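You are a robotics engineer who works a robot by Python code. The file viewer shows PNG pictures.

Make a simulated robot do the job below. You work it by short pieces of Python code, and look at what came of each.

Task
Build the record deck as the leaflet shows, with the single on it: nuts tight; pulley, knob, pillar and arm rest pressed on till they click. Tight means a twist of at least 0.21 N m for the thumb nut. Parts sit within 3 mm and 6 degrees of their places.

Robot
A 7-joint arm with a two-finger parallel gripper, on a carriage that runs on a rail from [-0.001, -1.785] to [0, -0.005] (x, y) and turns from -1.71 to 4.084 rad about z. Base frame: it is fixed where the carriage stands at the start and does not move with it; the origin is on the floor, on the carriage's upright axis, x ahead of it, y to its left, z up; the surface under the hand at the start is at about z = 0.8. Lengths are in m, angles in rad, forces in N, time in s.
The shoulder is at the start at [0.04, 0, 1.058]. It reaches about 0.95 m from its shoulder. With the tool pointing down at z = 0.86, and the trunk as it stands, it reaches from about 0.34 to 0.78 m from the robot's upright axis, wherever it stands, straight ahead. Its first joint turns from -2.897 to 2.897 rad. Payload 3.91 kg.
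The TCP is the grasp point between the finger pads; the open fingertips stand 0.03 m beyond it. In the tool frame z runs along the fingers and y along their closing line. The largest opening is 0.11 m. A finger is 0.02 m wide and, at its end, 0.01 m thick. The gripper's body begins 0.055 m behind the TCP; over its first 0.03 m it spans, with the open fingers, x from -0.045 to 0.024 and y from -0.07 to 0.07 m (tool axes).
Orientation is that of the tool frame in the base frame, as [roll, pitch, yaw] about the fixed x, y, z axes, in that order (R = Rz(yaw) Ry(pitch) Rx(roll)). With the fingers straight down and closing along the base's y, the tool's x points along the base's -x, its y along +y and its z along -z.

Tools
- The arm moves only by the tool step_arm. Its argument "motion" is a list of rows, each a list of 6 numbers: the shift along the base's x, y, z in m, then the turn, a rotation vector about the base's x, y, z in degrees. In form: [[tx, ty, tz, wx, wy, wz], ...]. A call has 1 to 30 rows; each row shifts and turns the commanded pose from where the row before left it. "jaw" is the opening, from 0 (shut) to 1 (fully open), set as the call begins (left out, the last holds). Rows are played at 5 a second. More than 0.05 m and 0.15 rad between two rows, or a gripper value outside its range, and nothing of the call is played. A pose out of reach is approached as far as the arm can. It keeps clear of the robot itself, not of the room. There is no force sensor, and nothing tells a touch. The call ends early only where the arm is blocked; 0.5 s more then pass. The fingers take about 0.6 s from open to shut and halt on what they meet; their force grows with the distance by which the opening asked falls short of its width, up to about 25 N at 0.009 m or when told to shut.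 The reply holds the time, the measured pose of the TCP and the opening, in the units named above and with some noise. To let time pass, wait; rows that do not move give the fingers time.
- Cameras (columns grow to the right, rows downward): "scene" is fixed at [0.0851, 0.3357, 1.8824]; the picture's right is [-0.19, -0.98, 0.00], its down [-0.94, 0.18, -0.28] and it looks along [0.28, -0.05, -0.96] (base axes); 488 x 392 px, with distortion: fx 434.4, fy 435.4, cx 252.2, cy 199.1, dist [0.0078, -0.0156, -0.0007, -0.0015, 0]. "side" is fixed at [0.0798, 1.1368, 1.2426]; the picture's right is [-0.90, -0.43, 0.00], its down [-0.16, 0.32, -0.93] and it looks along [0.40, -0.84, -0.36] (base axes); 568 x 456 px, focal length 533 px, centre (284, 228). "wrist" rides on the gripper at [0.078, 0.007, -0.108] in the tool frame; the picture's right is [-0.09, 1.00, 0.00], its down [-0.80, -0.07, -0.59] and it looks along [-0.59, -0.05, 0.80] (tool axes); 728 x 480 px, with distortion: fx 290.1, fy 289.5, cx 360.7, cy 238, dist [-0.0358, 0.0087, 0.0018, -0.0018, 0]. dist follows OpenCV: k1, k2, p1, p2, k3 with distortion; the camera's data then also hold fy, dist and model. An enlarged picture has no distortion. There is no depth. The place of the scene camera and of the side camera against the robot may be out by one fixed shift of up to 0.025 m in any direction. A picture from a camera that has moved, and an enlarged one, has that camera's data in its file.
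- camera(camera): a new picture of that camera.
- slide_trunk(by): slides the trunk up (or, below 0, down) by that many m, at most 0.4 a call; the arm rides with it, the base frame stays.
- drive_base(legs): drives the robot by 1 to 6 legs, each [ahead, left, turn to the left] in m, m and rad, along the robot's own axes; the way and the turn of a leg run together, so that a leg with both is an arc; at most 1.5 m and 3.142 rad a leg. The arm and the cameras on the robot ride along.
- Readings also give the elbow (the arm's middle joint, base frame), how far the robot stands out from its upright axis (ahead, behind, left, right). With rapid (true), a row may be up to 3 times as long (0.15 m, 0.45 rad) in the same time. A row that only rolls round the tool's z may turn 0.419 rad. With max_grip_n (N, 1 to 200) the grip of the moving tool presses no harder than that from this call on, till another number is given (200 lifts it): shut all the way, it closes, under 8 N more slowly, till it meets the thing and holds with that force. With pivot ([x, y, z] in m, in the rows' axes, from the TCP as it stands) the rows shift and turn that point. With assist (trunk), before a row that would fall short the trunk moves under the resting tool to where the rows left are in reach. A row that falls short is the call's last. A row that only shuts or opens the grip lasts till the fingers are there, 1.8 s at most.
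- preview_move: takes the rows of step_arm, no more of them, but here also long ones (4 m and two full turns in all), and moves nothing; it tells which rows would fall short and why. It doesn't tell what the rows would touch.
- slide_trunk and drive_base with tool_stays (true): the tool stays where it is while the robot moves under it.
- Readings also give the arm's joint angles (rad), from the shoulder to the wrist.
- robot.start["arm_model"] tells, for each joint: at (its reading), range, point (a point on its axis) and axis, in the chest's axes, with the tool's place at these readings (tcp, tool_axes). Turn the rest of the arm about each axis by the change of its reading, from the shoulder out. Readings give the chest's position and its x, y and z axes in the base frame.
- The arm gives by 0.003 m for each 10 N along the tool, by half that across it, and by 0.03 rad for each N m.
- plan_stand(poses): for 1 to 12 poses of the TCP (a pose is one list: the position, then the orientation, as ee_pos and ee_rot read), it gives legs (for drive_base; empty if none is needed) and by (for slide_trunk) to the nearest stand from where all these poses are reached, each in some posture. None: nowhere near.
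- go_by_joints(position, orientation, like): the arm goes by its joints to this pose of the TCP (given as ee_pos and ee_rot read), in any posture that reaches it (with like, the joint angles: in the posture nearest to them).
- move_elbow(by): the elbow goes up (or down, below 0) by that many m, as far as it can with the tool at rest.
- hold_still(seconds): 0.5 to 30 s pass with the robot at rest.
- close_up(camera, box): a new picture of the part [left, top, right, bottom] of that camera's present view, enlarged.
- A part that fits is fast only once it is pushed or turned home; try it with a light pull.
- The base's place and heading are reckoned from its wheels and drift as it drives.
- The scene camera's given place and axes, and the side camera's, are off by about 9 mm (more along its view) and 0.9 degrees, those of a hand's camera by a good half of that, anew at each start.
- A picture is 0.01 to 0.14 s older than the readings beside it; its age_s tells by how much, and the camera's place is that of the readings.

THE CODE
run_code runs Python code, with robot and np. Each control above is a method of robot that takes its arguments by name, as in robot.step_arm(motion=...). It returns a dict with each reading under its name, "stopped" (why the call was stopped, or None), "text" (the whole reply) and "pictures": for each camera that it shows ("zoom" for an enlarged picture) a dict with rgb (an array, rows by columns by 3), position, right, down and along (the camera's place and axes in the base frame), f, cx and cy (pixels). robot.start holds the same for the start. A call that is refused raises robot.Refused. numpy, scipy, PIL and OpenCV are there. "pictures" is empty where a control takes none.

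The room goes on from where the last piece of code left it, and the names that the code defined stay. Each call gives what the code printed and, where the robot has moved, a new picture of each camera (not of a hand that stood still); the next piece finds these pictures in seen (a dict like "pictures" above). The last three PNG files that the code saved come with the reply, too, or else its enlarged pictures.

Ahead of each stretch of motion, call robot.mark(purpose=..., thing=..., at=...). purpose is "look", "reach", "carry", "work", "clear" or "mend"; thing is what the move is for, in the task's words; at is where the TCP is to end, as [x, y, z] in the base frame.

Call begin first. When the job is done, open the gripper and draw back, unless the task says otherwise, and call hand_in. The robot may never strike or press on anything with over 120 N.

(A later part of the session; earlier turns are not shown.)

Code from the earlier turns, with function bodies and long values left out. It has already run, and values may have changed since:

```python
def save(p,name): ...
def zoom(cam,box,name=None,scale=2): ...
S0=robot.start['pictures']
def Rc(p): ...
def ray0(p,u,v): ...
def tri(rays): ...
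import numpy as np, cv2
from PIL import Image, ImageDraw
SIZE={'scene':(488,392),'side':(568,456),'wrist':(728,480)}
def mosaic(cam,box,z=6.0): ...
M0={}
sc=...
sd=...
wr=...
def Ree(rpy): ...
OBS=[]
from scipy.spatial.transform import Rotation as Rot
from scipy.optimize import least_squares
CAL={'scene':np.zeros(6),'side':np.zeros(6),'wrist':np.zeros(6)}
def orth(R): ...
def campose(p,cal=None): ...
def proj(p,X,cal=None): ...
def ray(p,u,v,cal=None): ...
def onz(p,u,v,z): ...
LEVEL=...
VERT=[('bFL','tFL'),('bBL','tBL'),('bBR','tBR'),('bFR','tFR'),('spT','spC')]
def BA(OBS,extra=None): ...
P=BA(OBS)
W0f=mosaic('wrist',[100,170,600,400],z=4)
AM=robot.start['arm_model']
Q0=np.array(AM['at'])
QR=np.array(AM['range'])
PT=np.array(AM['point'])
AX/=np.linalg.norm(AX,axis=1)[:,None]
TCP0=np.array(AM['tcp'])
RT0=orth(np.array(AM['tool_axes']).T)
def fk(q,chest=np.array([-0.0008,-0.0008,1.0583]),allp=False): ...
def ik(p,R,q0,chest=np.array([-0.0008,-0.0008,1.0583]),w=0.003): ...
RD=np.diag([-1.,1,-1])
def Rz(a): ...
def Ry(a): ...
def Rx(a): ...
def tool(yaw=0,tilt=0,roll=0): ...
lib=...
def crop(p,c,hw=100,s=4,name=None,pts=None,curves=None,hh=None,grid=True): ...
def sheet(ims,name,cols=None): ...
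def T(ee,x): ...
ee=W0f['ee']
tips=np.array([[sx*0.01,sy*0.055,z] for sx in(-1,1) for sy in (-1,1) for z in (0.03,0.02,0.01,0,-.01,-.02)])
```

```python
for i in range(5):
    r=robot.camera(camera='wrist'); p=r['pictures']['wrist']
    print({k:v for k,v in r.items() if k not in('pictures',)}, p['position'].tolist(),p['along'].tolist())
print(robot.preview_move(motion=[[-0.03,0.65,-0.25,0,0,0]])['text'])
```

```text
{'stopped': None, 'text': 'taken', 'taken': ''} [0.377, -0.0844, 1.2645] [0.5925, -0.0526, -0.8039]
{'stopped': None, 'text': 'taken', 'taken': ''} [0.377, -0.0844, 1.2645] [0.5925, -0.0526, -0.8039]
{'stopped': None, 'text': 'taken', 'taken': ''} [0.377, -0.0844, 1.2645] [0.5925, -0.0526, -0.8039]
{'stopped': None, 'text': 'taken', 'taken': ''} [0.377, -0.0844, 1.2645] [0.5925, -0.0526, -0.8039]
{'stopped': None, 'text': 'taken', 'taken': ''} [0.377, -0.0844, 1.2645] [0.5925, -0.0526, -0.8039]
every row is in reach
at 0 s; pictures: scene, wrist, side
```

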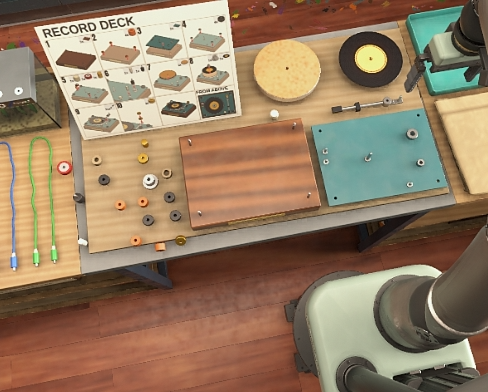

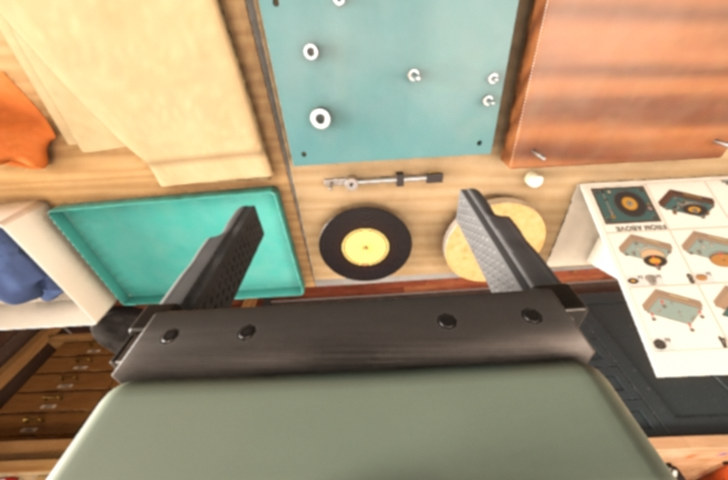

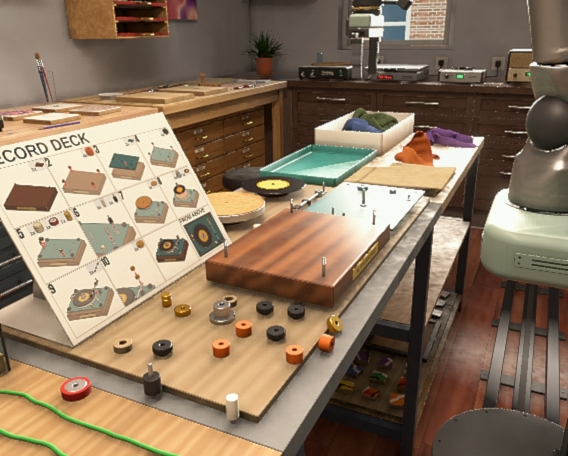

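```python
lib=r'''
from scipy.spatial.transform import Slerp
LOG=[]
def ang(A,B): return np.linalg.norm(Rot.from_matrix(B@A.T).as_rotvec())
def path_rows(way,v=0.045,w=0.14,blend=0.03,acc=0.4,vend=None,start=None):
    """way: list of (p,R) or (p,R,speed). Smooth rows from the commanded pose."""
    ps=[np.array((start or CMD)[0],float)]; Rs=[(start or CMD)[1]]; vs=[]
    for q in way:
        ps.append(np.array(q[0],float)); Rs.append(Rs[-1] if len(q)<2 or q[1] is None else q[1]); vs.append(q[2] if len(q)>2 else v)
    n=len(vs); cost=np.array([max(np.linalg.norm(ps[i+1]-ps[i])/vs[i],ang(Rs[i],Rs[i+1])/w,1e-4) for i in range(n)])
    rv=[Rot.from_matrix(Rs[i+1]@Rs[i].T).as_rotvec() for i in range(n)]
    def at(i,s): return ps[i]+s*(ps[i+1]-ps[i]), Rot.from_rotvec(rv[i]*s).as_matrix()@Rs[i]
    def mix(a,b,s): return a[0]+s*(b[0]-a[0]), Rot.from_rotvec(Rot.from_matrix(b[1]@a[1].T).as_rotvec()*s).as_matrix()@a[1]
    L=[max(np.linalg.norm(ps[i+1]-ps[i]),0.2*np.linalg.norm(rv[i]),1e-6) for i in range(n)]
    bl=blend if np.ndim(blend) else [blend]*(n-1)
    D=[];V=[]
    for i in range(n):
        s0=0 if i==0 else min(bl[i-1]/L[i],0.45); s1=1 if i==n-1 else 1-min(bl[i]/L[i],0.45)
        for s in np.linspace(s0,s1,max(4,int(cost[i]*8))): D.append(at(i,s)); V.append(vs[i])
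        if i<n-1:
            a,b,c=at(i,s1),at(i,1),at(i+1,min(bl[i]/L[i+1],0.45))
            for s in np.linspace(0,1,12)[1:-1]: D.append(mix(mix(a,b,s),mix(b,c,s),s)); V.append(vs[i]+(vs[i+1]-vs[i])*s)
    dp=np.array([np.linalg.norm(D[k+1][0]-D[k][0]) for k in range(len(D)-1)]); da=np.array([ang(D[k][1],D[k+1][1]) for k in range(len(D)-1)])
    ds=np.maximum(np.maximum(dp/v,da/w),1e-9); V=np.array(V)
    vm=np.minimum(1,ds/np.maximum(dp/np.minimum(V[1:],V[:-1]),1e-12))
    u=np.r_[0.12,np.minimum(vm[1:],vm[:-1]),0.08]
    u[0]=min(u[0],vm[0]); u[-1]=min(u[-1],vm[-1])
    for k in range(len(ds)): u[k+1]=min(u[k+1],np.sqrt(u[k]**2+2*acc*ds[k]))
    for k in range(len(ds)-1,-1,-1): u[k]=min(u[k],np.sqrt(u[k+1]**2+2*acc*ds[k]))
    t=np.r_[0,np.cumsum(2*ds/(u[1:]+u[:-1]))]; N=max(1,int(np.ceil(t[-1])))
    out=[]; prev=D[0]
    for tt in np.linspace(0,t[-1],N+1)[1:]:
        k=min(np.searchsorted(t,tt,'right')-1,len(ds)-1); c=mix(D[k],D[k+1],(tt-t[k])/(t[k+1]-t[k]))
        out.append(np.r_[c[0]-prev[0],np.degrees(Rot.from_matrix(c[1]@prev[1].T).as_rotvec())]); prev=c
    return np.array(out)
def play(rows,gap=None,quiet=False,**kw):
    global CMD,LAST
    rows=np.asarray(rows,float); nc=int(np.ceil(len(rows)/30))
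    for ch in np.array_split(rows,nc):
        a=dict(motion=ch.tolist(),**kw)
        if gap is not None: a['jaw']=float(np.clip(gap/0.11,0,1))
        r=robot.step_arm(**a); LAST=r
        p,R=CMD
        for x in ch: p=p+x[:3]; R=Rot.from_rotvec(np.radians(x[3:])).as_matrix()@R
        CMD=(p,orth(R)); LOG.append((CMD,{k:v for k,v in r.items() if k!='pictures'},{k:v for k,v in r['pictures'].get('wrist',{}).items() if k!='rgb'}))
        if r['stopped']: print('STOPPED',r['stopped'],r['text']); status(r); raise RuntimeError('stopped')
    if not quiet: status(r)
    return r
MOUNT=None
def tcp_from(p):
    R=orth(np.array([p['right'],p['down'],p['along']],float)).T@MOUNT[1]
    return np.array(p['position'])-R@MOUNT[0],R
def status(r):
    e=np.array(r['ee_pos'])-CMD[0]; s=f"t={r['time_s']} cmd={CMD[0]} ee-cmd={np.round(e*1e3,1)} gap={r['finger_gap']}"
    if 'wrist' in r['pictures']:
        p,R=tcp_from(r['pictures']['wrist']); s+=f" cam-cmd={np.round((p-CMD[0])*1e3,1)} rot={np.round(np.degrees(Rot.from_matrix(R@CMD[1].T).as_rotvec()),2)}"
    print(s,'q=',r['joint angles'],'trunk',r['chest position'][2])
def go(way,gap=None,v=0.045,w=0.14,blend=0.03,acc=0.4,tail=0,**kw):
    rows=path_rows(way,v,w,blend,acc)
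    if tail: rows=np.vstack([rows,np.zeros((tail,6))])
    return play(rows,gap,**kw)
def grip(gap,**kw): return play(np.zeros((1,6)),gap,**kw)
def mark(purpose,thing,at): robot.mark(purpose=purpose,thing=thing,at=[float(x) for x in at])
def check(way,**kw):
    rows=path_rows(way,**kw); n=len(rows); k=int(np.ceil(n/30))
    out=[]
    for i in range(0,n,k):
        c=rows[i:i+k]; R=np.eye(3)
        for x in c: R=Rot.from_rotvec(np.radians(x[3:])).as_matrix()@R
        out.append(np.r_[c[:,:3].sum(0),np.degrees(Rot.from_matrix(R).as_rotvec())].tolist())
    print(n,'rows:',robot.preview_move(motion=out)['text'])
'''
open('lib5.py','w').write(lib); exec(lib)
CMD=(np.array([0.4555,-0.092,1.156]),RD.copy())
p=S0['wrist']; Rw=orth(np.array([p['right'],p['down'],p['along']]))
MOUNT=(np.array([0.078,0.007,-0.108]),Rw@RT0)
print(tcp_from(p))
way=[([0.445,0.29,1.03],RD)]
print(path_rows(way))
mark('reach','spacer',[0.426,0.557,0.846])
r=go(way,gap=0.04)
```

```text
(array([ 0.455 , -0.0914,  1.1565]), array([[-1.    ,  0.    , -0.0001],
       [-0.    ,  1.    , -0.    ],
       [ 0.0001,  0.    , -1.    ]]))
[[-0.0004  0.0137 -0.0045  0.      0.      0.    ]
 [-0.0008  0.0305 -0.0101  0.      0.      0.    ]
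 [-0.0012  0.0422 -0.0139  0.      0.      0.    ]
 [-0.0012  0.0426 -0.0141  0.      0.      0.    ]
 [-0.0012  0.0426 -0.0141  0.      0.      0.    ]
 [-0.0012  0.0426 -0.0141  0.      0.      0.    ]
 [-0.0012  0.0426 -0.0141  0.      0.      0.    ]
 [-0.0012  0.0426 -0.0141  0.      0.      0.    ]
 [-0.0011  0.0417 -0.0138  0.      0.      0.    ]
 [-0.0008  0.0289 -0.0095  0.      0.      0.    ]
 [-0.0003  0.012  -0.004   0.      0.      0.    ]]
t=2.7 cmd=[0.445 0.29  1.03 ] ee-cmd=[-0.7  0.6 -2.2] gap=0.0397 q= [-1.171, 0.464, -0.712, 1.766, 0.346, 1.04, 0.333] trunk 1.0585
at 3 s; pictures: scene, wrist, side
```

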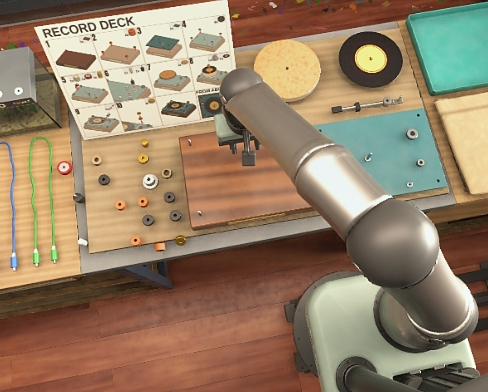

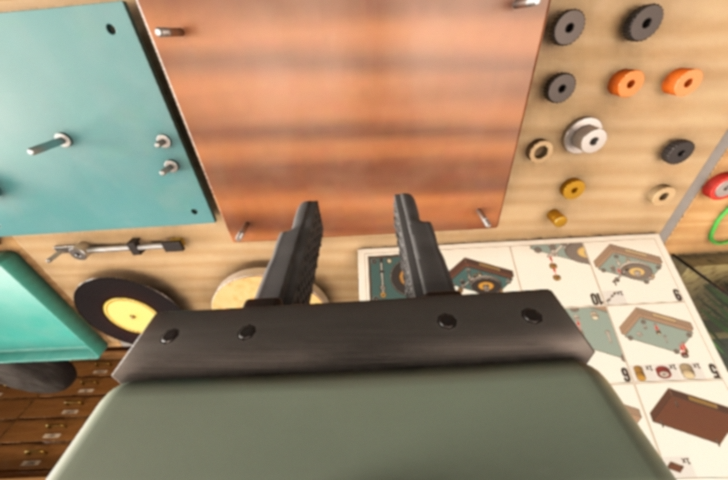

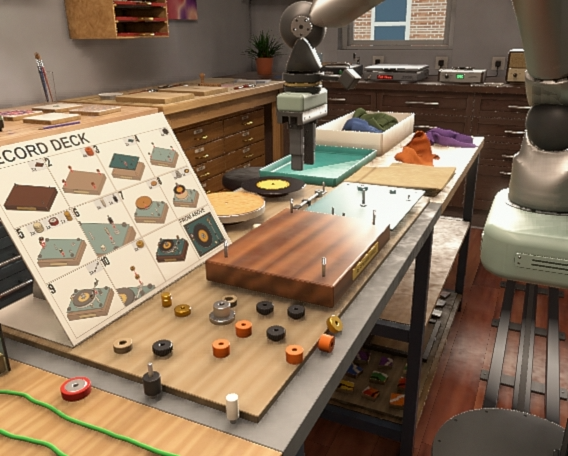

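```python
print(r['text'], r['pictures'].keys())
W1=mosaic('wrist',[0,0,728,330],z=3); W1['cam']='wrist'; W1['ee']=tcp_from(W1)
print(W1['ee'],W1['position'])
G1s=mosaic('side',[255,50,365,180]); G1c=mosaic('scene',[205,100,285,170])
print(W1['rgb'].shape)
crop(W1,np.array(W1['rgb'].shape[1::-1])/2,hw=W1['rgb'].shape[1]//2,hh=W1['rgb'].shape[0]//2,s=1,name='a.png',grid=False)
tips=np.array([[sx*0.009,sy*0.02,z] for sx in(-1,1) for sy in (-1,1) for z in (0.03,)])
crop(G1s,np.array(G1s['rgb'].shape[1::-1])/2,hw=G1s['rgb'].shape[1]//2,hh=G1s['rgb'].shape[0]//2,s=2,name='b.png',pts=proj(G1s,T(W1['ee'],tips)))
crop(G1c,np.array(G1c['rgb'].shape[1::-1])/2,hw=G1c['rgb'].shape[1]//2,hh=G1c['rgb'].shape[0]//2,s=2,name='c.png',pts=proj(G1c,T(W1['ee'],tips)));
```

```text
time_s: 2.7
ee_pos: [0.4443, 0.2906, 1.0278]
ee_rot: [-3.14, 0.0, 3.141]
finger_gap: 0.0397
joint angles: [-1.171, 0.464, -0.712, 1.766, 0.346, 1.04, 0.333]
elbow: [0.1359, 0.1734, 1.3849]
joints allow a turn about the tool's z of: [3.316, -3.665]
trunk travel left (down, up): [-0.503, 0.087]
robot x, y, heading: [-0.0019, -0.0006, 0.003]
stands out: [0.498, 0.209, 0.346, 1.994]
chest position: [-0.0008, -0.0008, 1.0585]
chest axes: [[1.0, 0.0, 0.0], [0.0, 1.0, 0.0], [0.0, 0.0, 1.0]] dict_keys([])
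(array([0.4441, 0.2906, 1.028 ]), array([[-1.    , -0.0018, -0.0024],
       [-0.0018,  1.    , -0.002 ],
       [ 0.0024, -0.0019, -1.    ]])) [0.3663 0.2977 1.1362]
(1042, 2279, 3)
at 3 s; pictures: b.png, c.png
```

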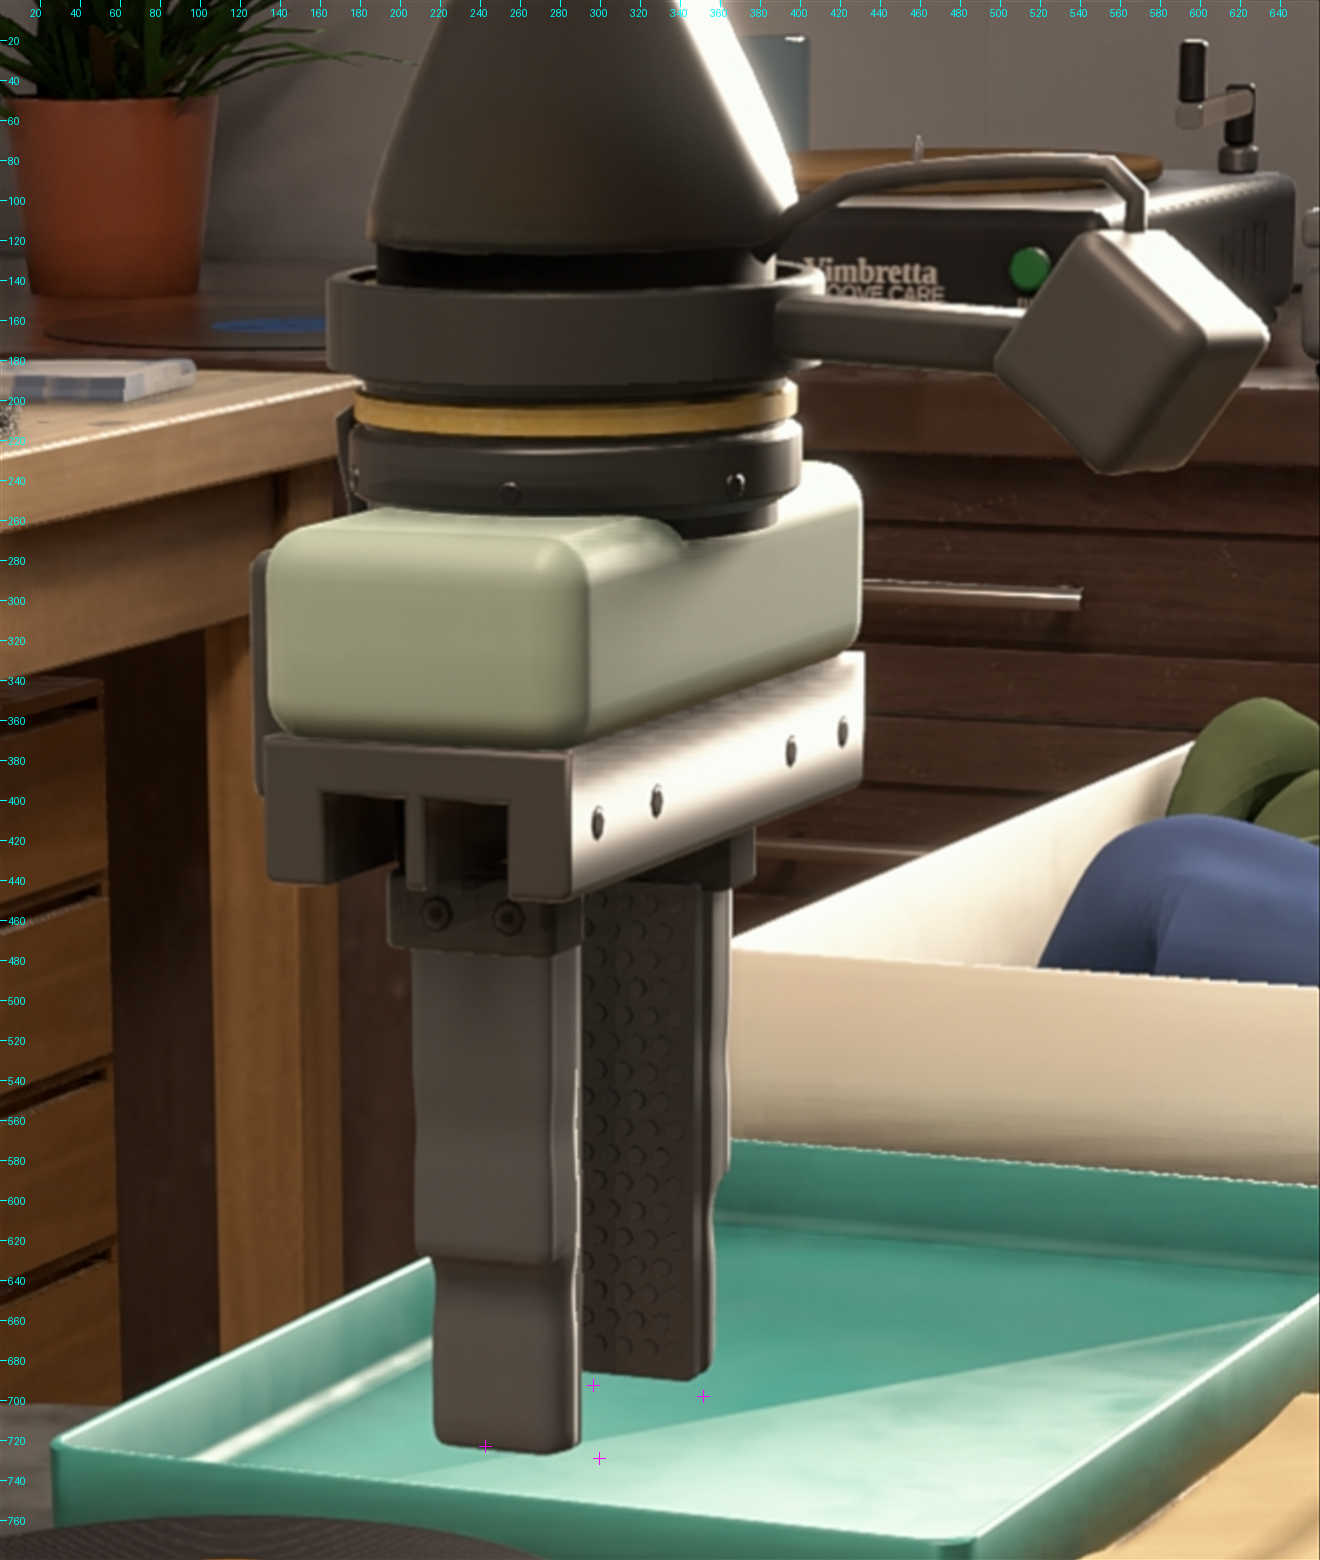

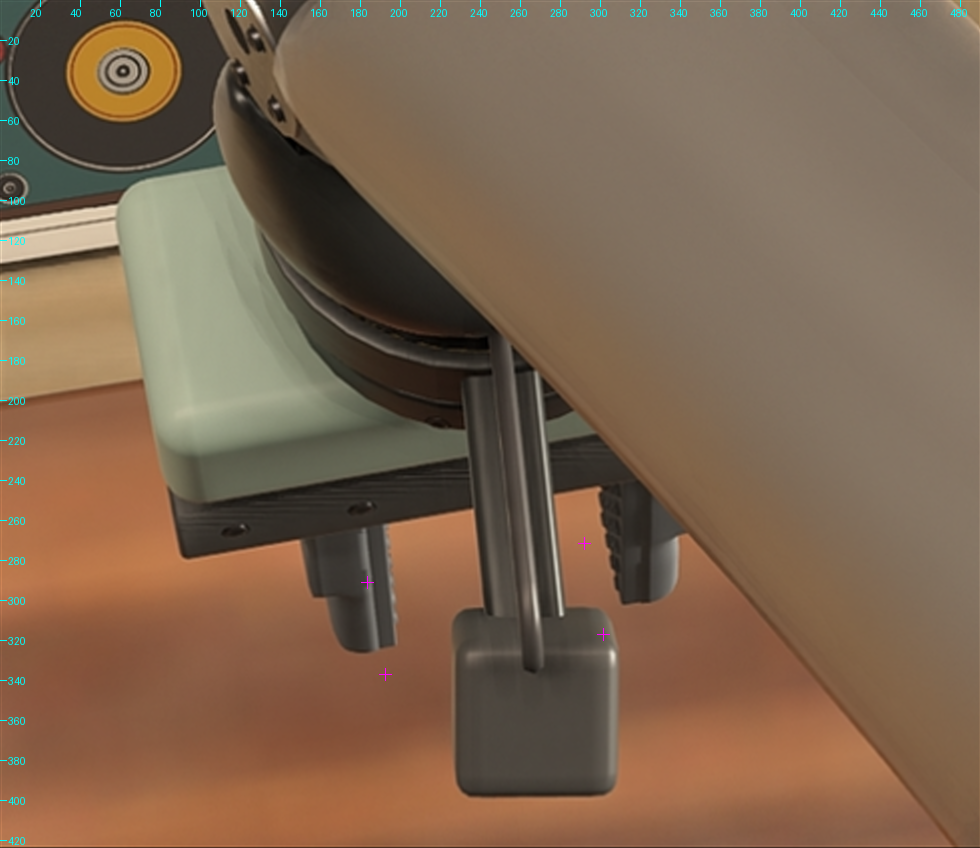

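View /workdir/runs/start0/a.png

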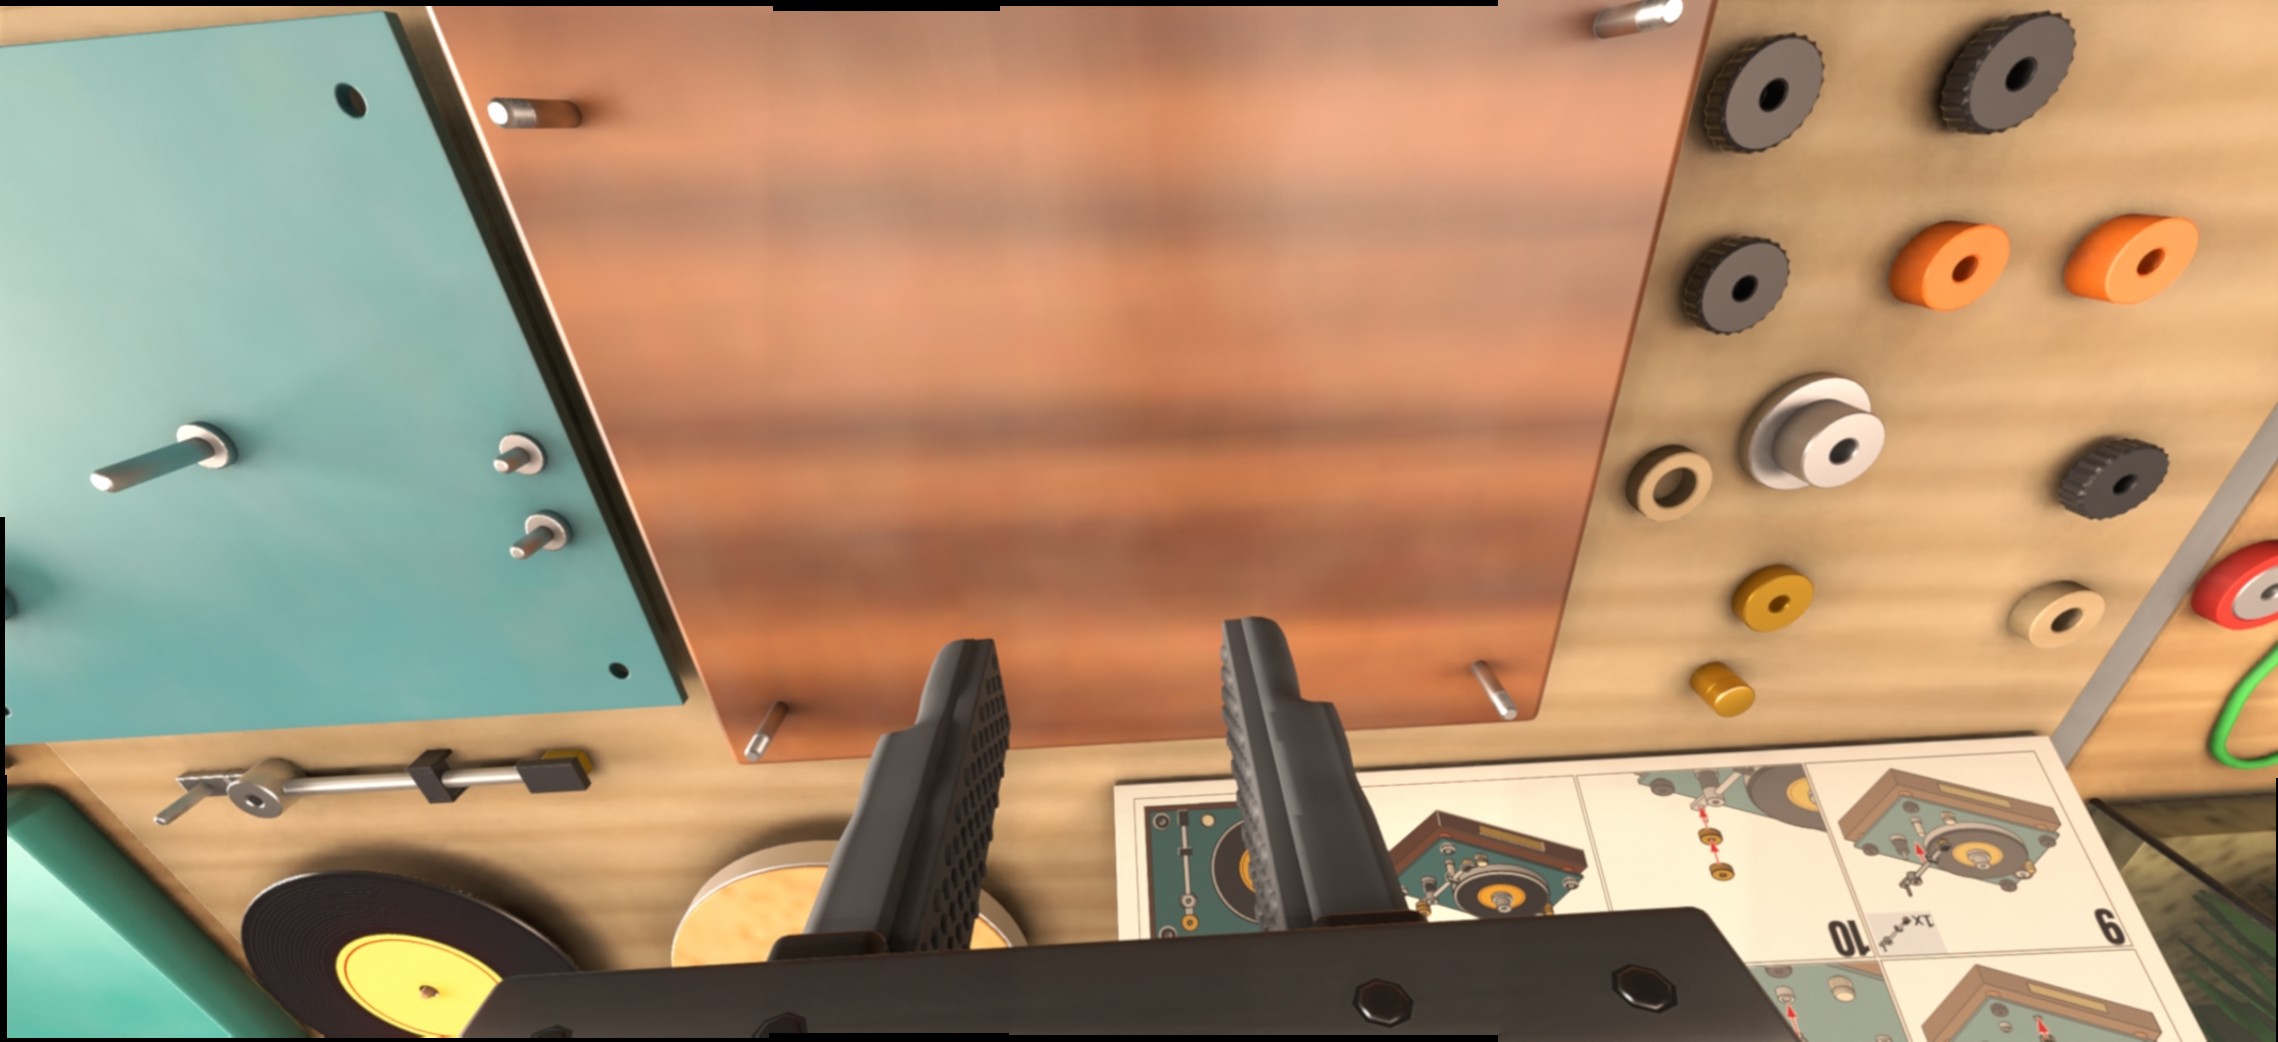

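```python
M0['wrist']['ee']=W0f['ee']=M0['scene']['ee']=tcp_from(W0f); G1s['ee']=G1c['ee']=W1['ee']
for p in (W0f,M0['scene'],M0['wrist']): p['gap']=0.11
for p in (W1,G1s,G1c): p['gap']=0.0399
w1=dict(tFR=(498,112),tFL=(1672,9),tBL=(1509,714),tBR=(753,754),hFL=(350,100),hBL=(618,670),cFL=(385,12),cBL=(683,704),spT=(101,481),pinP=(501,464),pinI=(517,551),hub=(254,799),armpin=(160,820),
 n3=(1773,94),n4=(2020,73),n2=(1744,288),s2=(1965,268),s1=(2150,261),puck=(1843,451),nest2=(1675,485),n1=(2125,484),w1=(1779,603),nest1=(2067,619),pulley=(1733,697))
for k,v in w1.items(): OBS.append((W1,k,np.array(v,float)))
TOBS=[]
for p,d,s in [(W0f,dict(sc1=(293,679),sc2=(609,663),sc3=(1414,618),sc4=(1763,598),pmp=(641,152),pmm=(680,266),ppp=(1467,87),ppm=(1451,206)),1),
 (G1s,dict(sc4=(598,823),sc3=(657,800),sc2=(791,751),sc1=(843,731),pmp=(692,1380),ppp=(581,1441)),.5),
 (G1c,dict(sc4=(235,530),sc3=(361,508),ppp=(396,645),pmp=(621,604)),.5),
 (M0['scene'],dict(sc4=(2355,300),sc3=(2424.7,288),pmm=(2508,323),pmp=(2527,374),ppp=(2192,432)),1),
 (W1,dict(pmp=(993,639),ppp=(1225,621),pmm=(1010,722),sc3=(1383,1002),sc4=(1644,988)),1)]:
    for k,v in d.items(): TOBS.append((p,k,np.array(v,float)*s))
lib=r'''
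TP=np.array([0.024,-0.063,0.045,0.027,0.009,0.03,0,0])  # screws x,z,y1,y2; pad half width, tip z, x and y of the middle
def toolpt(k,tp,gap):
    if k[0]=='s': return np.array([tp[0]+tp[6],tp[7]+{'1':-tp[2],'2':-tp[3],'3':tp[3],'4':tp[2]}[k[2]],tp[1]])
    sy=1 if k[1]=='p' else -1; sx=1 if k[2]=='p' else -1
    return np.array([tp[6]+sx*tp[4],tp[7]+sy*gap/2,tp[5]])
def BA(OBS,TOBS,P0={},verbose=True,fixed={}):
    global TP
    names=sorted({k for _,k,_ in OBS}); idx={k:i for i,k in enumerate(names)}
    X0=[]
    for k in names:
        rs=[ray(p,*uv) for p,kk,uv in OBS if kk==k]
        X0.append(P0[k] if k in P0 else tri(rs)[0])
    groups={}
    for p,k,uv in OBS: groups.setdefault(id(p),(p,[],[])); groups[id(p)][1].append(idx[k]); groups[id(p)][2].append(uv)
    def res(x,det=False):
        cal={'scene':x[:6],'side':x[6:12],'wrist':x[12:18]}; tp=x[18:26]; X=x[26:].reshape(-1,3); r=[]
        for p,ii,uv in groups.values(): r.append(((proj(p,X[ii],cal)-np.array(uv))/p.get('sig',1.2)).ravel())
        rt=[(proj(p,T(p['ee'],toolpt(k,tp,p['gap'])),cal)-uv)/(2.0 if p['cam']=='wrist' else 1.2) for p,k,uv in TOBS]
        if det: return r,rt
        r+=rt
        for c,(st,sr) in {'scene':(.015,.012),'side':(.015,.012),'wrist':(.004,.007)}.items(): r+= [cal[c][:3]/st,cal[c][3:]/sr]
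        r.append((tp[5:]-[0.03,0,0])/0.0005)
        for L in LEVEL:
            z=np.array([X[idx[k],2] for k in L if k in idx]); r.append((z-z.mean())/0.0002)
        for a,b in VERT: r.append((X[idx[a],:2]-X[idx[b],:2])/0.0002)
        return np.concatenate(r)
    s=least_squares(res,np.r_[CAL['scene'],CAL['side'],CAL['wrist'],TP,np.ravel(X0)],x_scale=1e-3,loss='soft_l1',f_scale=2)
    x=s.x; CAL.update({'scene':x[:6],'side':x[6:12],'wrist':x[12:18]}); TP=x[18:26]
    r0,rt=res(x,True)
    if verbose:
        for (p,ii,uv),r in zip(groups.values(),r0):
            e=np.linalg.norm(r.reshape(-1,2),axis=1)*p.get('sig',1.2); print(p['cam'],'rms',np.sqrt((e**2).mean()).round(2),[(names[i],float(round(v,1))) for i,v in zip(ii,e) if v>2.5])
        print([(p['cam'][:2],k,np.round(r,1).tolist()) for (p,k,_),r in zip(TOBS,rt)])
        print(CAL,TP)
    return {k:x[26:].reshape(-1,3)[i] for k,i in idx.items()}
'''
open('lib6.py','w').write(lib); exec(lib)
P=BA(OBS,TOBS,P)
for k,v in P.items(): print(k,v)
```

```text
scene rms 1.19 [('brdFL', 5.2)]
side rms 0.89 []
wrist rms 1.48 [('bBR', 2.8), ('bBL', 3.9)]
wrist rms 1.24 [('pulley', 3.9)]
[('wr', 'sc1', [-0.1, -0.6]), ('wr', 'sc2', [-0.0, -1.1]), ('wr', 'sc3', [0.1, -0.1]), ('wr', 'sc4', [-0.1, 0.6]), ('wr', 'pmp', [1.4, -0.8]), ('wr', 'pmm', [1.0, -1.7]), ('wr', 'ppp', [-1.3, 0.6]), ('wr', 'ppm', [-1.0, 1.2]), ('si', 'sc4', [-0.1, -0.3]), ('si', 'sc3', [-0.1, 0.2]), ('si', 'sc2', [-0.1, -0.1]), ('si', 'sc1', [-0.2, 0.2]), ('si', 'pmp', [-1.1, -1.6]), ('si', 'ppp', [1.0, -1.8]), ('sc', 'sc4', [-0.9, -0.3]), ('sc', 'sc3', [-1.2, -0.3]), ('sc', 'ppp', [0.3, -0.8]), ('sc', 'pmp', [-2.6, 0.3]), ('sc', 'sc4', [0.9, -0.3]), ('sc', 'sc3', [0.9, -0.1]), ('sc', 'pmm', [0.1, 1.5]), ('sc', 'pmp', [-0.5, 0.9]), ('sc', 'ppp', [3.5, -0.5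]), ('wr', 'pmp', [1.7, -0.8]), ('wr', 'ppp', [-2.7, -0.2]), ('wr', 'pmm', [1.5, 0.8]), ('wr', 'sc3', [-0.1, 0.3]), ('wr', 'sc4', [0.2, 0.3])]
{'scene': array([-0.0029,  0.0078,  0.0083, -0.0055, -0.0048, -0.0031]), 'side': array([ 0.0065,  0.0177, -0.004 ,  0.012 , -0.0059,  0.011 ]), 'wrist': array([ 0.0015, -0.0033, -0.0027,  0.0095,  0.0021, -0.0043])} [ 0.0229 -0.0632  0.0456  0.025   0.0093  0.03   -0.0001 -0.    ]
armpin [ 0.5777 -0.1495  0.8412]
bBL [0.5359 0.4171 0.857 ]
bBR [0.532  0.1535 0.857 ]
bFL [0.3519 0.4198 0.857 ]
bFR [0.348  0.1559 0.857 ]
brdFL [0.3176 0.7069 0.8096]
brdFR [ 0.3058 -0.2099  0.8098]
cBL [0.5407 0.1021 0.8345]
cBR [ 0.5366 -0.2011  0.8344]
cFL [0.3219 0.1054 0.8344]
cFR [ 0.3171 -0.1978  0.8345]
hBL [0.5229 0.0825 0.8345]
hBR [ 0.5191 -0.1815  0.8345]
hFL [0.3392 0.0852 0.8345]
hFR [ 0.3352 -0.1785  0.8345]
hub [ 0.5783 -0.1154  0.829 ]
knob [0.5985 0.1887 0.8242]
n1 [0.4974 0.6503 0.8251]
n2 [0.421  0.4924 0.8252]
n3 [0.3708 0.4841 0.8252]
n4 [0.3719 0.5521 0.8251]
nest1 [0.5552 0.6642 0.8211]
nest2 [0.4864 0.4915 0.8212]
pillar [0.4608 0.718  0.8469]
pinI [0.4627 0.084  0.8572]
pinK [ 0.3386 -0.1051  0.8487]
pinP [0.436  0.0875 0.8491]
platter [0.7096 0.1324 0.8502]
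puck [0.4728 0.5356 0.8361]
pulley [0.5774 0.5358 0.83  ]
red [0.555  0.7532 0.8107]
rest [0.3461 0.7164 0.8339]
s1 [0.4238 0.616  0.8259]
s2 [0.4209 0.5591 0.826 ]
s3 [0.3264 0.5875 0.826 ]
single [ 0.7064 -0.1021  0.8346]
sockP [ 0.4674 -0.1468  0.8452]
sockR [ 0.3876 -0.1455  0.845 ]
spC [ 0.4246 -0.018   0.8378]
spT [ 0.4245 -0.018   0.8743]
tBL [0.5358 0.417  0.888 ]
tBR [0.532  0.1535 0.8881]
tFL [0.3519 0.4197 0.8881]
tFR [0.3481 0.1559 0.8881]
w1 [0.5386 0.5468 0.8204]
w2 [0.3052 0.4816 0.8153]
at 3 s; pictures: none, as the robot has not moved
```

```python
lib=r'''
from scipy.ndimage import map_coordinates, gaussian_filter
def basis(a):
    a=np.array(a,float); a/=np.linalg.norm(a); e=np.cross([0,1,0],a) if abs(a[1])<0.9 else np.cross(a,[0,0,1]); e/=np.linalg.norm(e); return e,np.cross(a,e),a
def circ(c,r,axis=(0,0,1),n=48,arc=None,eye=None):
    """arc: (from,to) degrees counted from the side that faces eye"""
    e,f,a=basis(axis); c=np.asarray(c,float)
    if arc is None: t=np.linspace(0,2*np.pi,n,endpoint=False)
    else: d=eye-c; t=np.arctan2(d@f,d@e)+np.radians(np.linspace(arc[0],arc[1],n))
    return c+r*(np.outer(np.cos(t),e)+np.outer(np.sin(t),f))
def sil(c0,c1,r,eye,side,n=12):
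    c0=np.asarray(c0,float);c1=np.asarray(c1,float); a=(c1-c0)/np.linalg.norm(c1-c0); d=eye-c0; d=d-a*(d@a); D=np.linalg.norm(d); d/=D
    o=d*r*r/D+side*np.cross(a,d)*r*np.sqrt(1-(r/D)**2)
    return c0+o+np.outer(np.linspace(0,1,n),c1-c0)
def seg(a,b,n=20): a=np.asarray(a,float); return a+np.outer(np.linspace(0,1,n),np.asarray(b)-a)
def smooth(p):
    if '_s' not in p: p['_s']=cv2.GaussianBlur(np.sqrt(p['rgb'].astype(np.float32)+8)*16,(0,0),1.0)
    return p['_s']
def efit(model,x0,imgs,rng=(8,5,3),prior=None,show=None,thr=3.0,hw=None,s=None,quiet=False):
    """model(x,p,eye)->list of 3D polylines; fits x to the edges in the pictures"""
    x=np.array(x0,float); x0=x.copy(); eyes=[campose(p)[0] for p in imgs]
    for R in rng:
        T_=[]
        for p,eye in zip(imgs,eyes):
            uv=[];nn=[]
            for c in model(x,p,eye):
                u=proj(p,c); t=np.gradient(u,axis=0); t/=np.linalg.norm(t,axis=1)[:,None]+1e-9; uv.append(u); nn.append(np.c_[t[:,1],-t[:,0]])
            uv=np.vstack(uv);nn=np.vstack(nn); o=np.arange(-R-1,R+1.01,0.5)
            Q=uv[:,None]+nn[:,None]*o[None,:,None]; S=smooth(p)
            I=cv2.remap(S,Q[...,0].astype(np.float32),Q[...,1].astype(np.float32),cv2.INTER_LINEAR)
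            g=np.linalg.norm(I[:,2:]-I[:,:-2],axis=2); oo=o[1:-1]
            pk=(g[:,1:-1]>=g[:,:-2])&(g[:,1:-1]>=g[:,2:]); gs=g[:,1:-1]*pk*np.exp(-0.5*(oo[1:-1]/(0.9*R))**2)
            k=gs.argmax(1)+1; i=np.arange(len(k)); a,b,c=g[i,k-1],g[i,k],g[i,k+1]
            d=oo[k]+0.5*np.clip(0.5*(a-c)/np.minimum(a-2*b+c,-1e-6),-1,1)
            H,W=S.shape[:2]; ok=(gs.max(1)>0)&(b>thr)&(uv[:,0]>R+3)&(uv[:,0]<W-R-3)&(uv[:,1]>R+3)&(uv[:,1]<H-R-3)
            T_.append((uv+nn*d[:,None],nn,ok*np.sqrt(np.minimum(b/12,1))))
        def res(y,det=False):
            r=[((proj(p,np.vstack(model(y,p,eye)))-t)*nn).sum(1)*w for p,eye,(t,nn,w) in zip(imgs,eyes,T_)]
            if det: return r
            if prior is not None: r.append((y-x0)/np.array(prior))
            return np.concatenate(r)
        x=least_squares(res,x,x_scale=1e-3,loss='cauchy',f_scale=max(0.7,R/5)).x
    if not quiet: print('  inliers',[f"{((abs(r)<1)&(t[2]>0)).sum()}/{len(r)}" for r,t in zip(res(x,True),T_)])
    if show is not None:
        for p,eye in zip(imgs,eyes):
            u=proj(p,np.vstack(model(x,p,eye))); c=(u.min(0)+u.max(0))/2; h=hw or max(40,int((u.max(0)-u.min(0)).max()*0.5+25))
            show.append(crop(p,c,hw=h,s=s or 220/h,curves=[u],grid=False))
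    return x
'''
open('lib7.py','w').write(lib); exec(lib)
ZB=0.81
ims=[]
DIM={}
for k,r,rh,zb in [('s3',.012,.0037,ZB),('n4',.013,.0035,ZB+.004),('w1',.013,.0037,ZB),('red',.018,.0037,.8),('pulley',.008,0,ZB),('rest',.007,0,.81),('puck',.012,.004,.817)]:
    def m(x,p,eye):
        c=x[:3]; out=[circ(c,x[3],arc=(95,265),eye=eye,n=24)]
        if rh: out.append(circ(c,x[4],n=24))
        b=np.r_[c[:2],x[5]]
        out+=[sil(c,b,x[3],eye,1),sil(c,b,x[3],eye,-1),circ(b,x[3],arc=(-85,85),eye=eye,n=24)]
        return out
    x=efit(m,np.r_[P[k],r,rh,zb],[M0['scene'],M0['side']],rng=(10,6,3),show=ims,prior=[.002]*6); DIM[k]=x; print(k,x,(x[:3]-P[k])*1e3)
sheet(ims,'a.png',4)
```

```text
inliers ['81/96', '87/96']
s3 [0.3265 0.5878 0.826  0.0118 0.0036 0.8108] [ 0.1175  0.2454 -0.0633]
  inliers ['83/96', '72/96']
n4 [0.3718 0.5523 0.8247 0.0137 0.0034 0.8162] [-0.0983  0.2008 -0.4123]
  inliers ['64/96', '81/96']
w1 [0.5386 0.547  0.82   0.0127 0.0034 0.8107] [-0.0064  0.1108 -0.3664]
  inliers ['82/96', '88/96']
red [0.5549 0.7532 0.8099 0.0179 0.0034 0.799 ] [-0.1008  0.06   -0.7535]
  inliers ['61/72', '65/72']
pulley [0.5774 0.5364 0.8309 0.0078 0.     0.8108] [-0.0273  0.6607  0.8486]
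  inliers ['64/72', '68/72']
rest [0.3462 0.7166 0.8337 0.0069 0.     0.8074] [ 0.0447  0.1895 -0.2292]
  inliers ['61/96', '69/96']
puck [0.4724 0.5359 0.8361 0.0128 0.004  0.8185] [-0.3781  0.3283 -0.0539]
at 3 s; pictures: a.png
```

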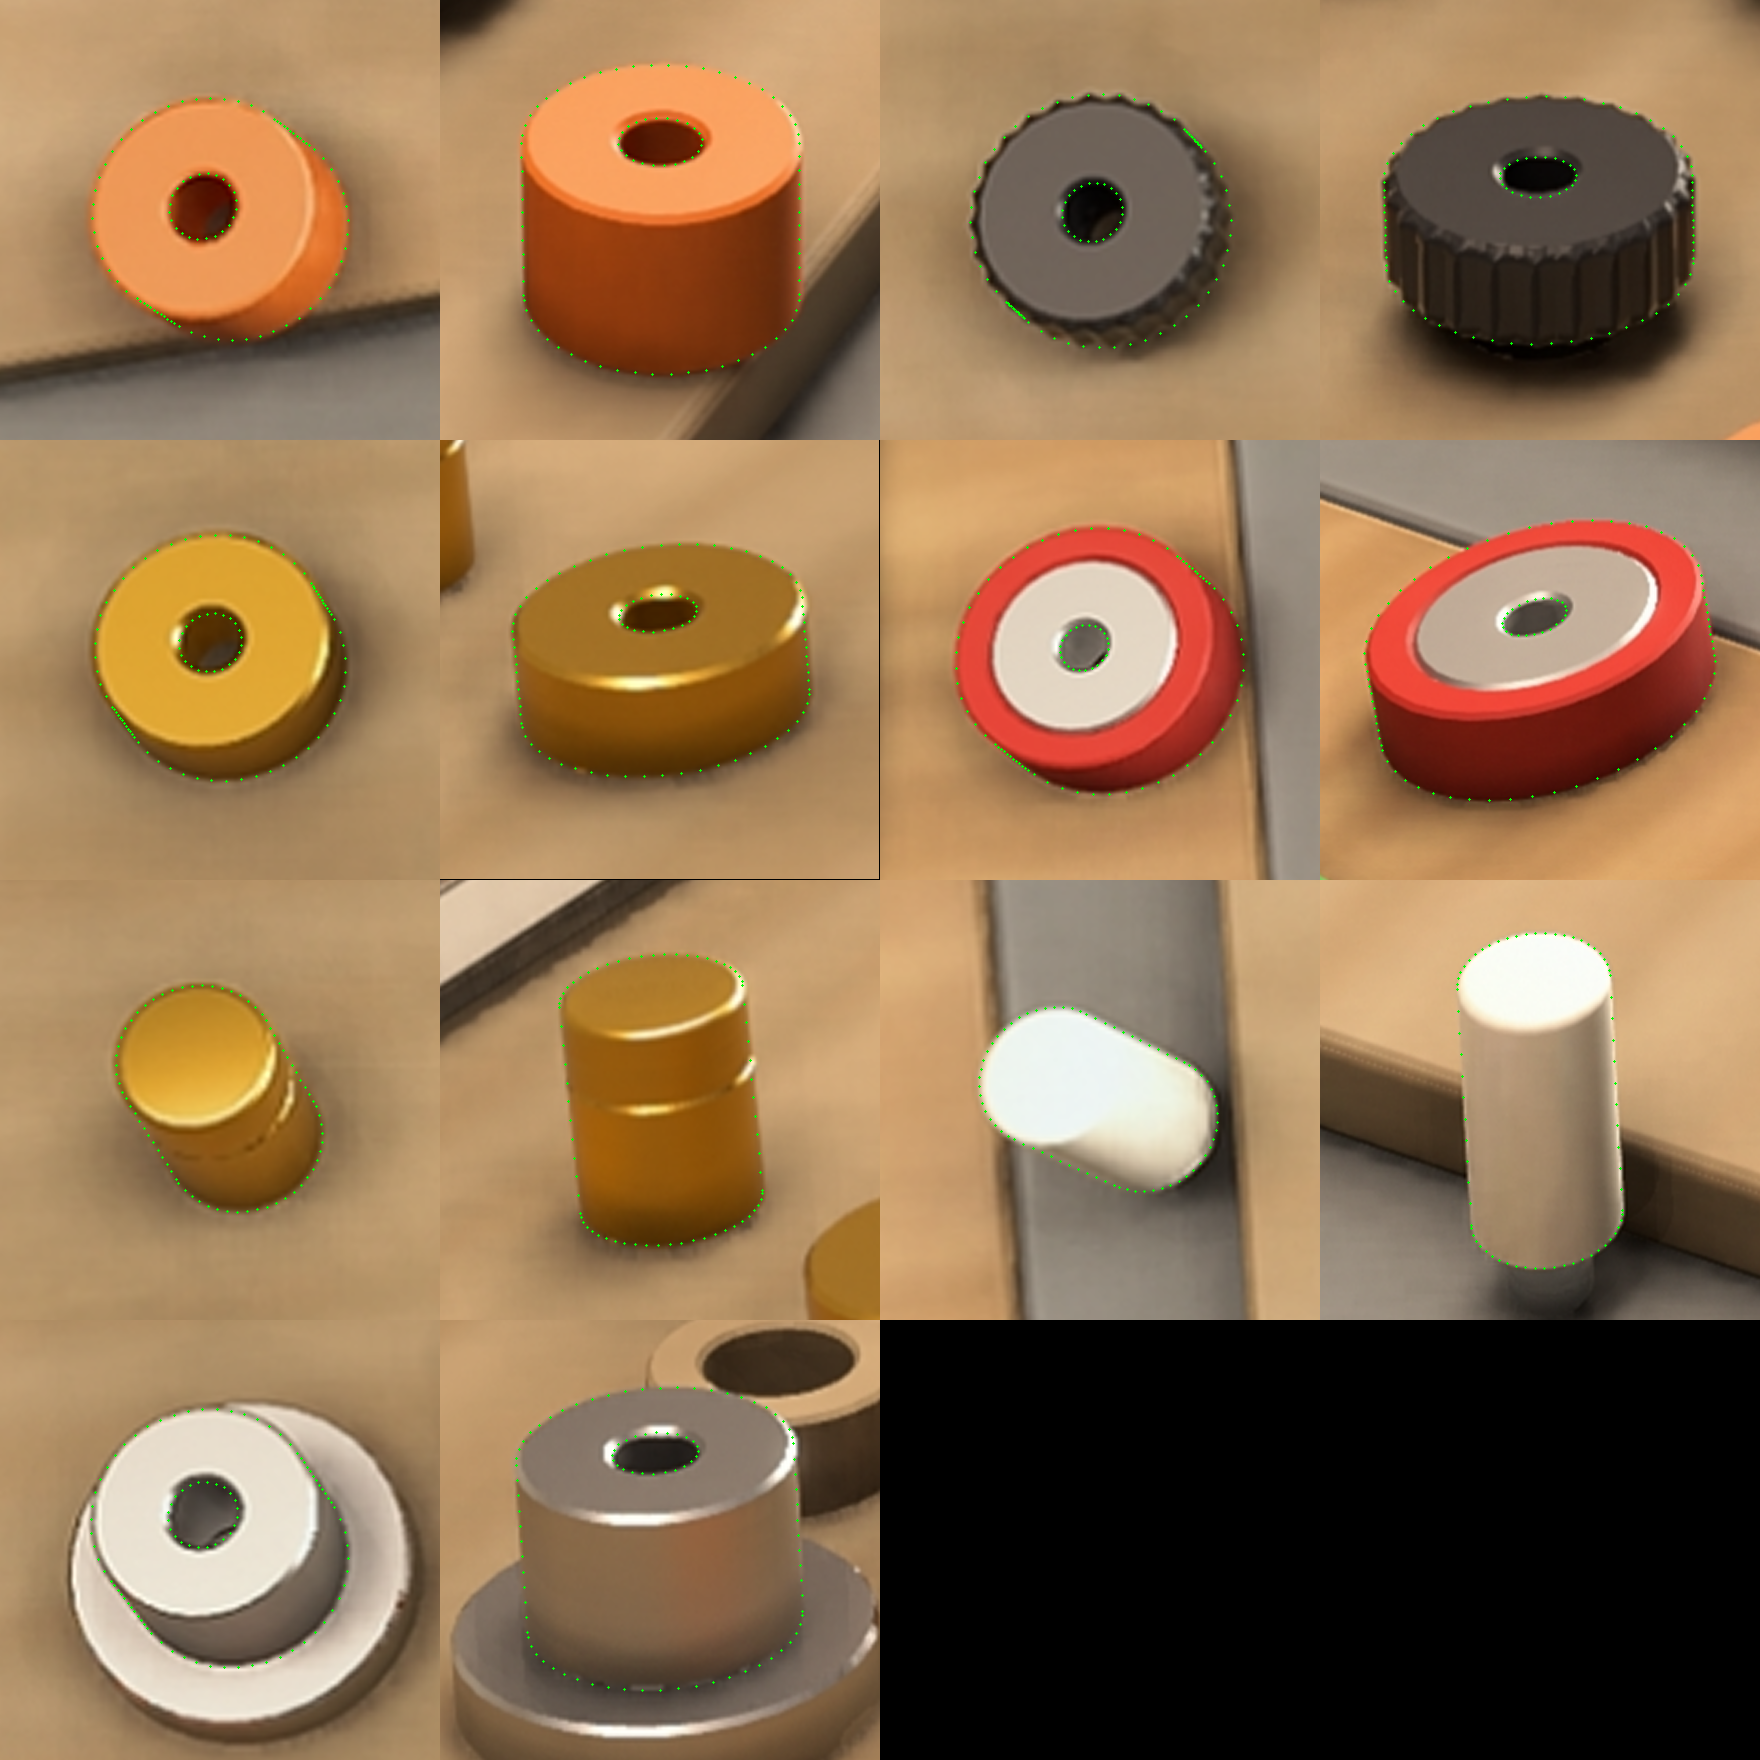

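```python
lib=r'''
def pix(cam,X):
    "place of X in the plain picture"
    if cam=='wrist':
        p=robot.camera(camera='wrist')['pictures']['wrist']
    else: p=S0[cam]
    q=dict(p); q['cam']=cam; o,R=campose(q); Y=R@(np.asarray(X)-o); x,y=Y[:2]/Y[2]
    d=p.get('dist'); 
    if d is not None:
        r2=x*x+y*y; k=1+d[0]*r2+d[1]*r2*r2; x,y=x*k+2*d[2]*x*y+d[3]*(r2+2*x*x),y*k+d[2]*(r2+2*y*y)+2*d[3]*x*y
    return np.array([p['cx']+p['f']*x,p['cy']+p.get('fy',p['f'])*y])
def shot(cam,X,z=None):
    z=z or (4 if cam=='wrist' else 6); W,H=SIZE[cam]; c=pix(cam,X); w,h=W/z,H/z
    l=min(max(c[0]-w/2,0),W-w); t=min(max(c[1]-h/2,0),H-h)
    p=dict(robot.close_up(camera=cam,box=[int(round(l)),int(round(t)),int(round(l+w)),int(round(t+h))])['pictures']['zoom']); p['cam']=cam
    if cam=='wrist': p['ee']=tcp_from(p)
    return p
def now(show=True):
    ee=tcp_from(robot.camera(camera='wrist')['pictures']['wrist'])
    if show: print('  tcp',ee[0],'off mm',np.round((ee[0]-CMD[0])*1e3,2),'rot deg',np.round(np.degrees(Rot.from_matrix(ee[1]@CMD[1].T).as_rotvec()),2))
    return ee
def cylm(top,r,h,rh,axis=(0,0,1),parts='fhsb'):
    def f(c,eye,axis=axis):
        a=np.array(axis,float); a/=np.linalg.norm(a); t=c-a*0.0004; b=c-a*(h-0.0004); out=[]
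        if 'f' in parts: out.append(circ(t,r,a,arc=(100,260),eye=eye,n=24))
        if 'h' in parts and rh: out.append(circ(c-a*0.0003,rh,a,n=24))
        if 's' in parts: out+=[sil(t,b,r,eye,1),sil(t,b,r,eye,-1)]
        if 'b' in parts: out.append(circ(b,r,a,arc=(-80,80),eye=eye,n=24))
        return out
    return f
def findcyl(top,r,h,rh,imgs,show=None,zs=0.0005,parts='fhsb',rng=(14,8,4,2.5),axis=(0,0,1)):
    f=cylm(top,r,h,rh,axis,parts)
    x=efit(lambda x,p,eye:f(x,eye),top,imgs,rng=rng,show=show,prior=[.003,.003,zs]); print('  found',x,'shift mm',np.round((x-top)*1e3,2)); return x
def whole(p,s=1,**kw): return crop(p,np.array(p['rgb'].shape[1::-1])/2,hw=p['rgb'].shape[1]//2,hh=p['rgb'].shape[0]//2,s=s,**kw)
'''
open('lib8.py','w').write(lib); exec(lib)
x,y=P['s2'][:2]
r=go([([x,y-0.01,0.965],RD),([x+0.001,y,0.877],RD)],blend=0.05)
ee=now(); w=shot('wrist',P['s2']); sdp=shot('side',P['s2']+[0,0,.01]); ims=[]
c=findcyl(P['s2'],.0119,.016,.0036,[w],ims)
sheet([whole(w,grid=False),whole(sdp,grid=False,pts=proj(sdp,T(ee,[[sx*.0093,sy*.02,.03] for sx in(-1,1) for sy in (-1,1)])))]+ims,'a.png',3)
```

```text
t=5.1 cmd=[0.4219 0.5591 0.877 ] ee-cmd=[-0.1 -0.3 -0.2] gap=0.0397 q= [-1.225, 1.082, -0.536, 1.056, 0.524, 1.126, 0.71] trunk 1.058
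  tcp [0.4215 0.5588 0.8768] off mm [-0.4  -0.31 -0.21] rot deg [ 0.02 -0.07 -0.  ]
  inliers ['88/96']
  found [0.4231 0.5597 0.8261] shift mm [2.16 0.59 0.15]
at 5 s; pictures: scene, wrist, side
```

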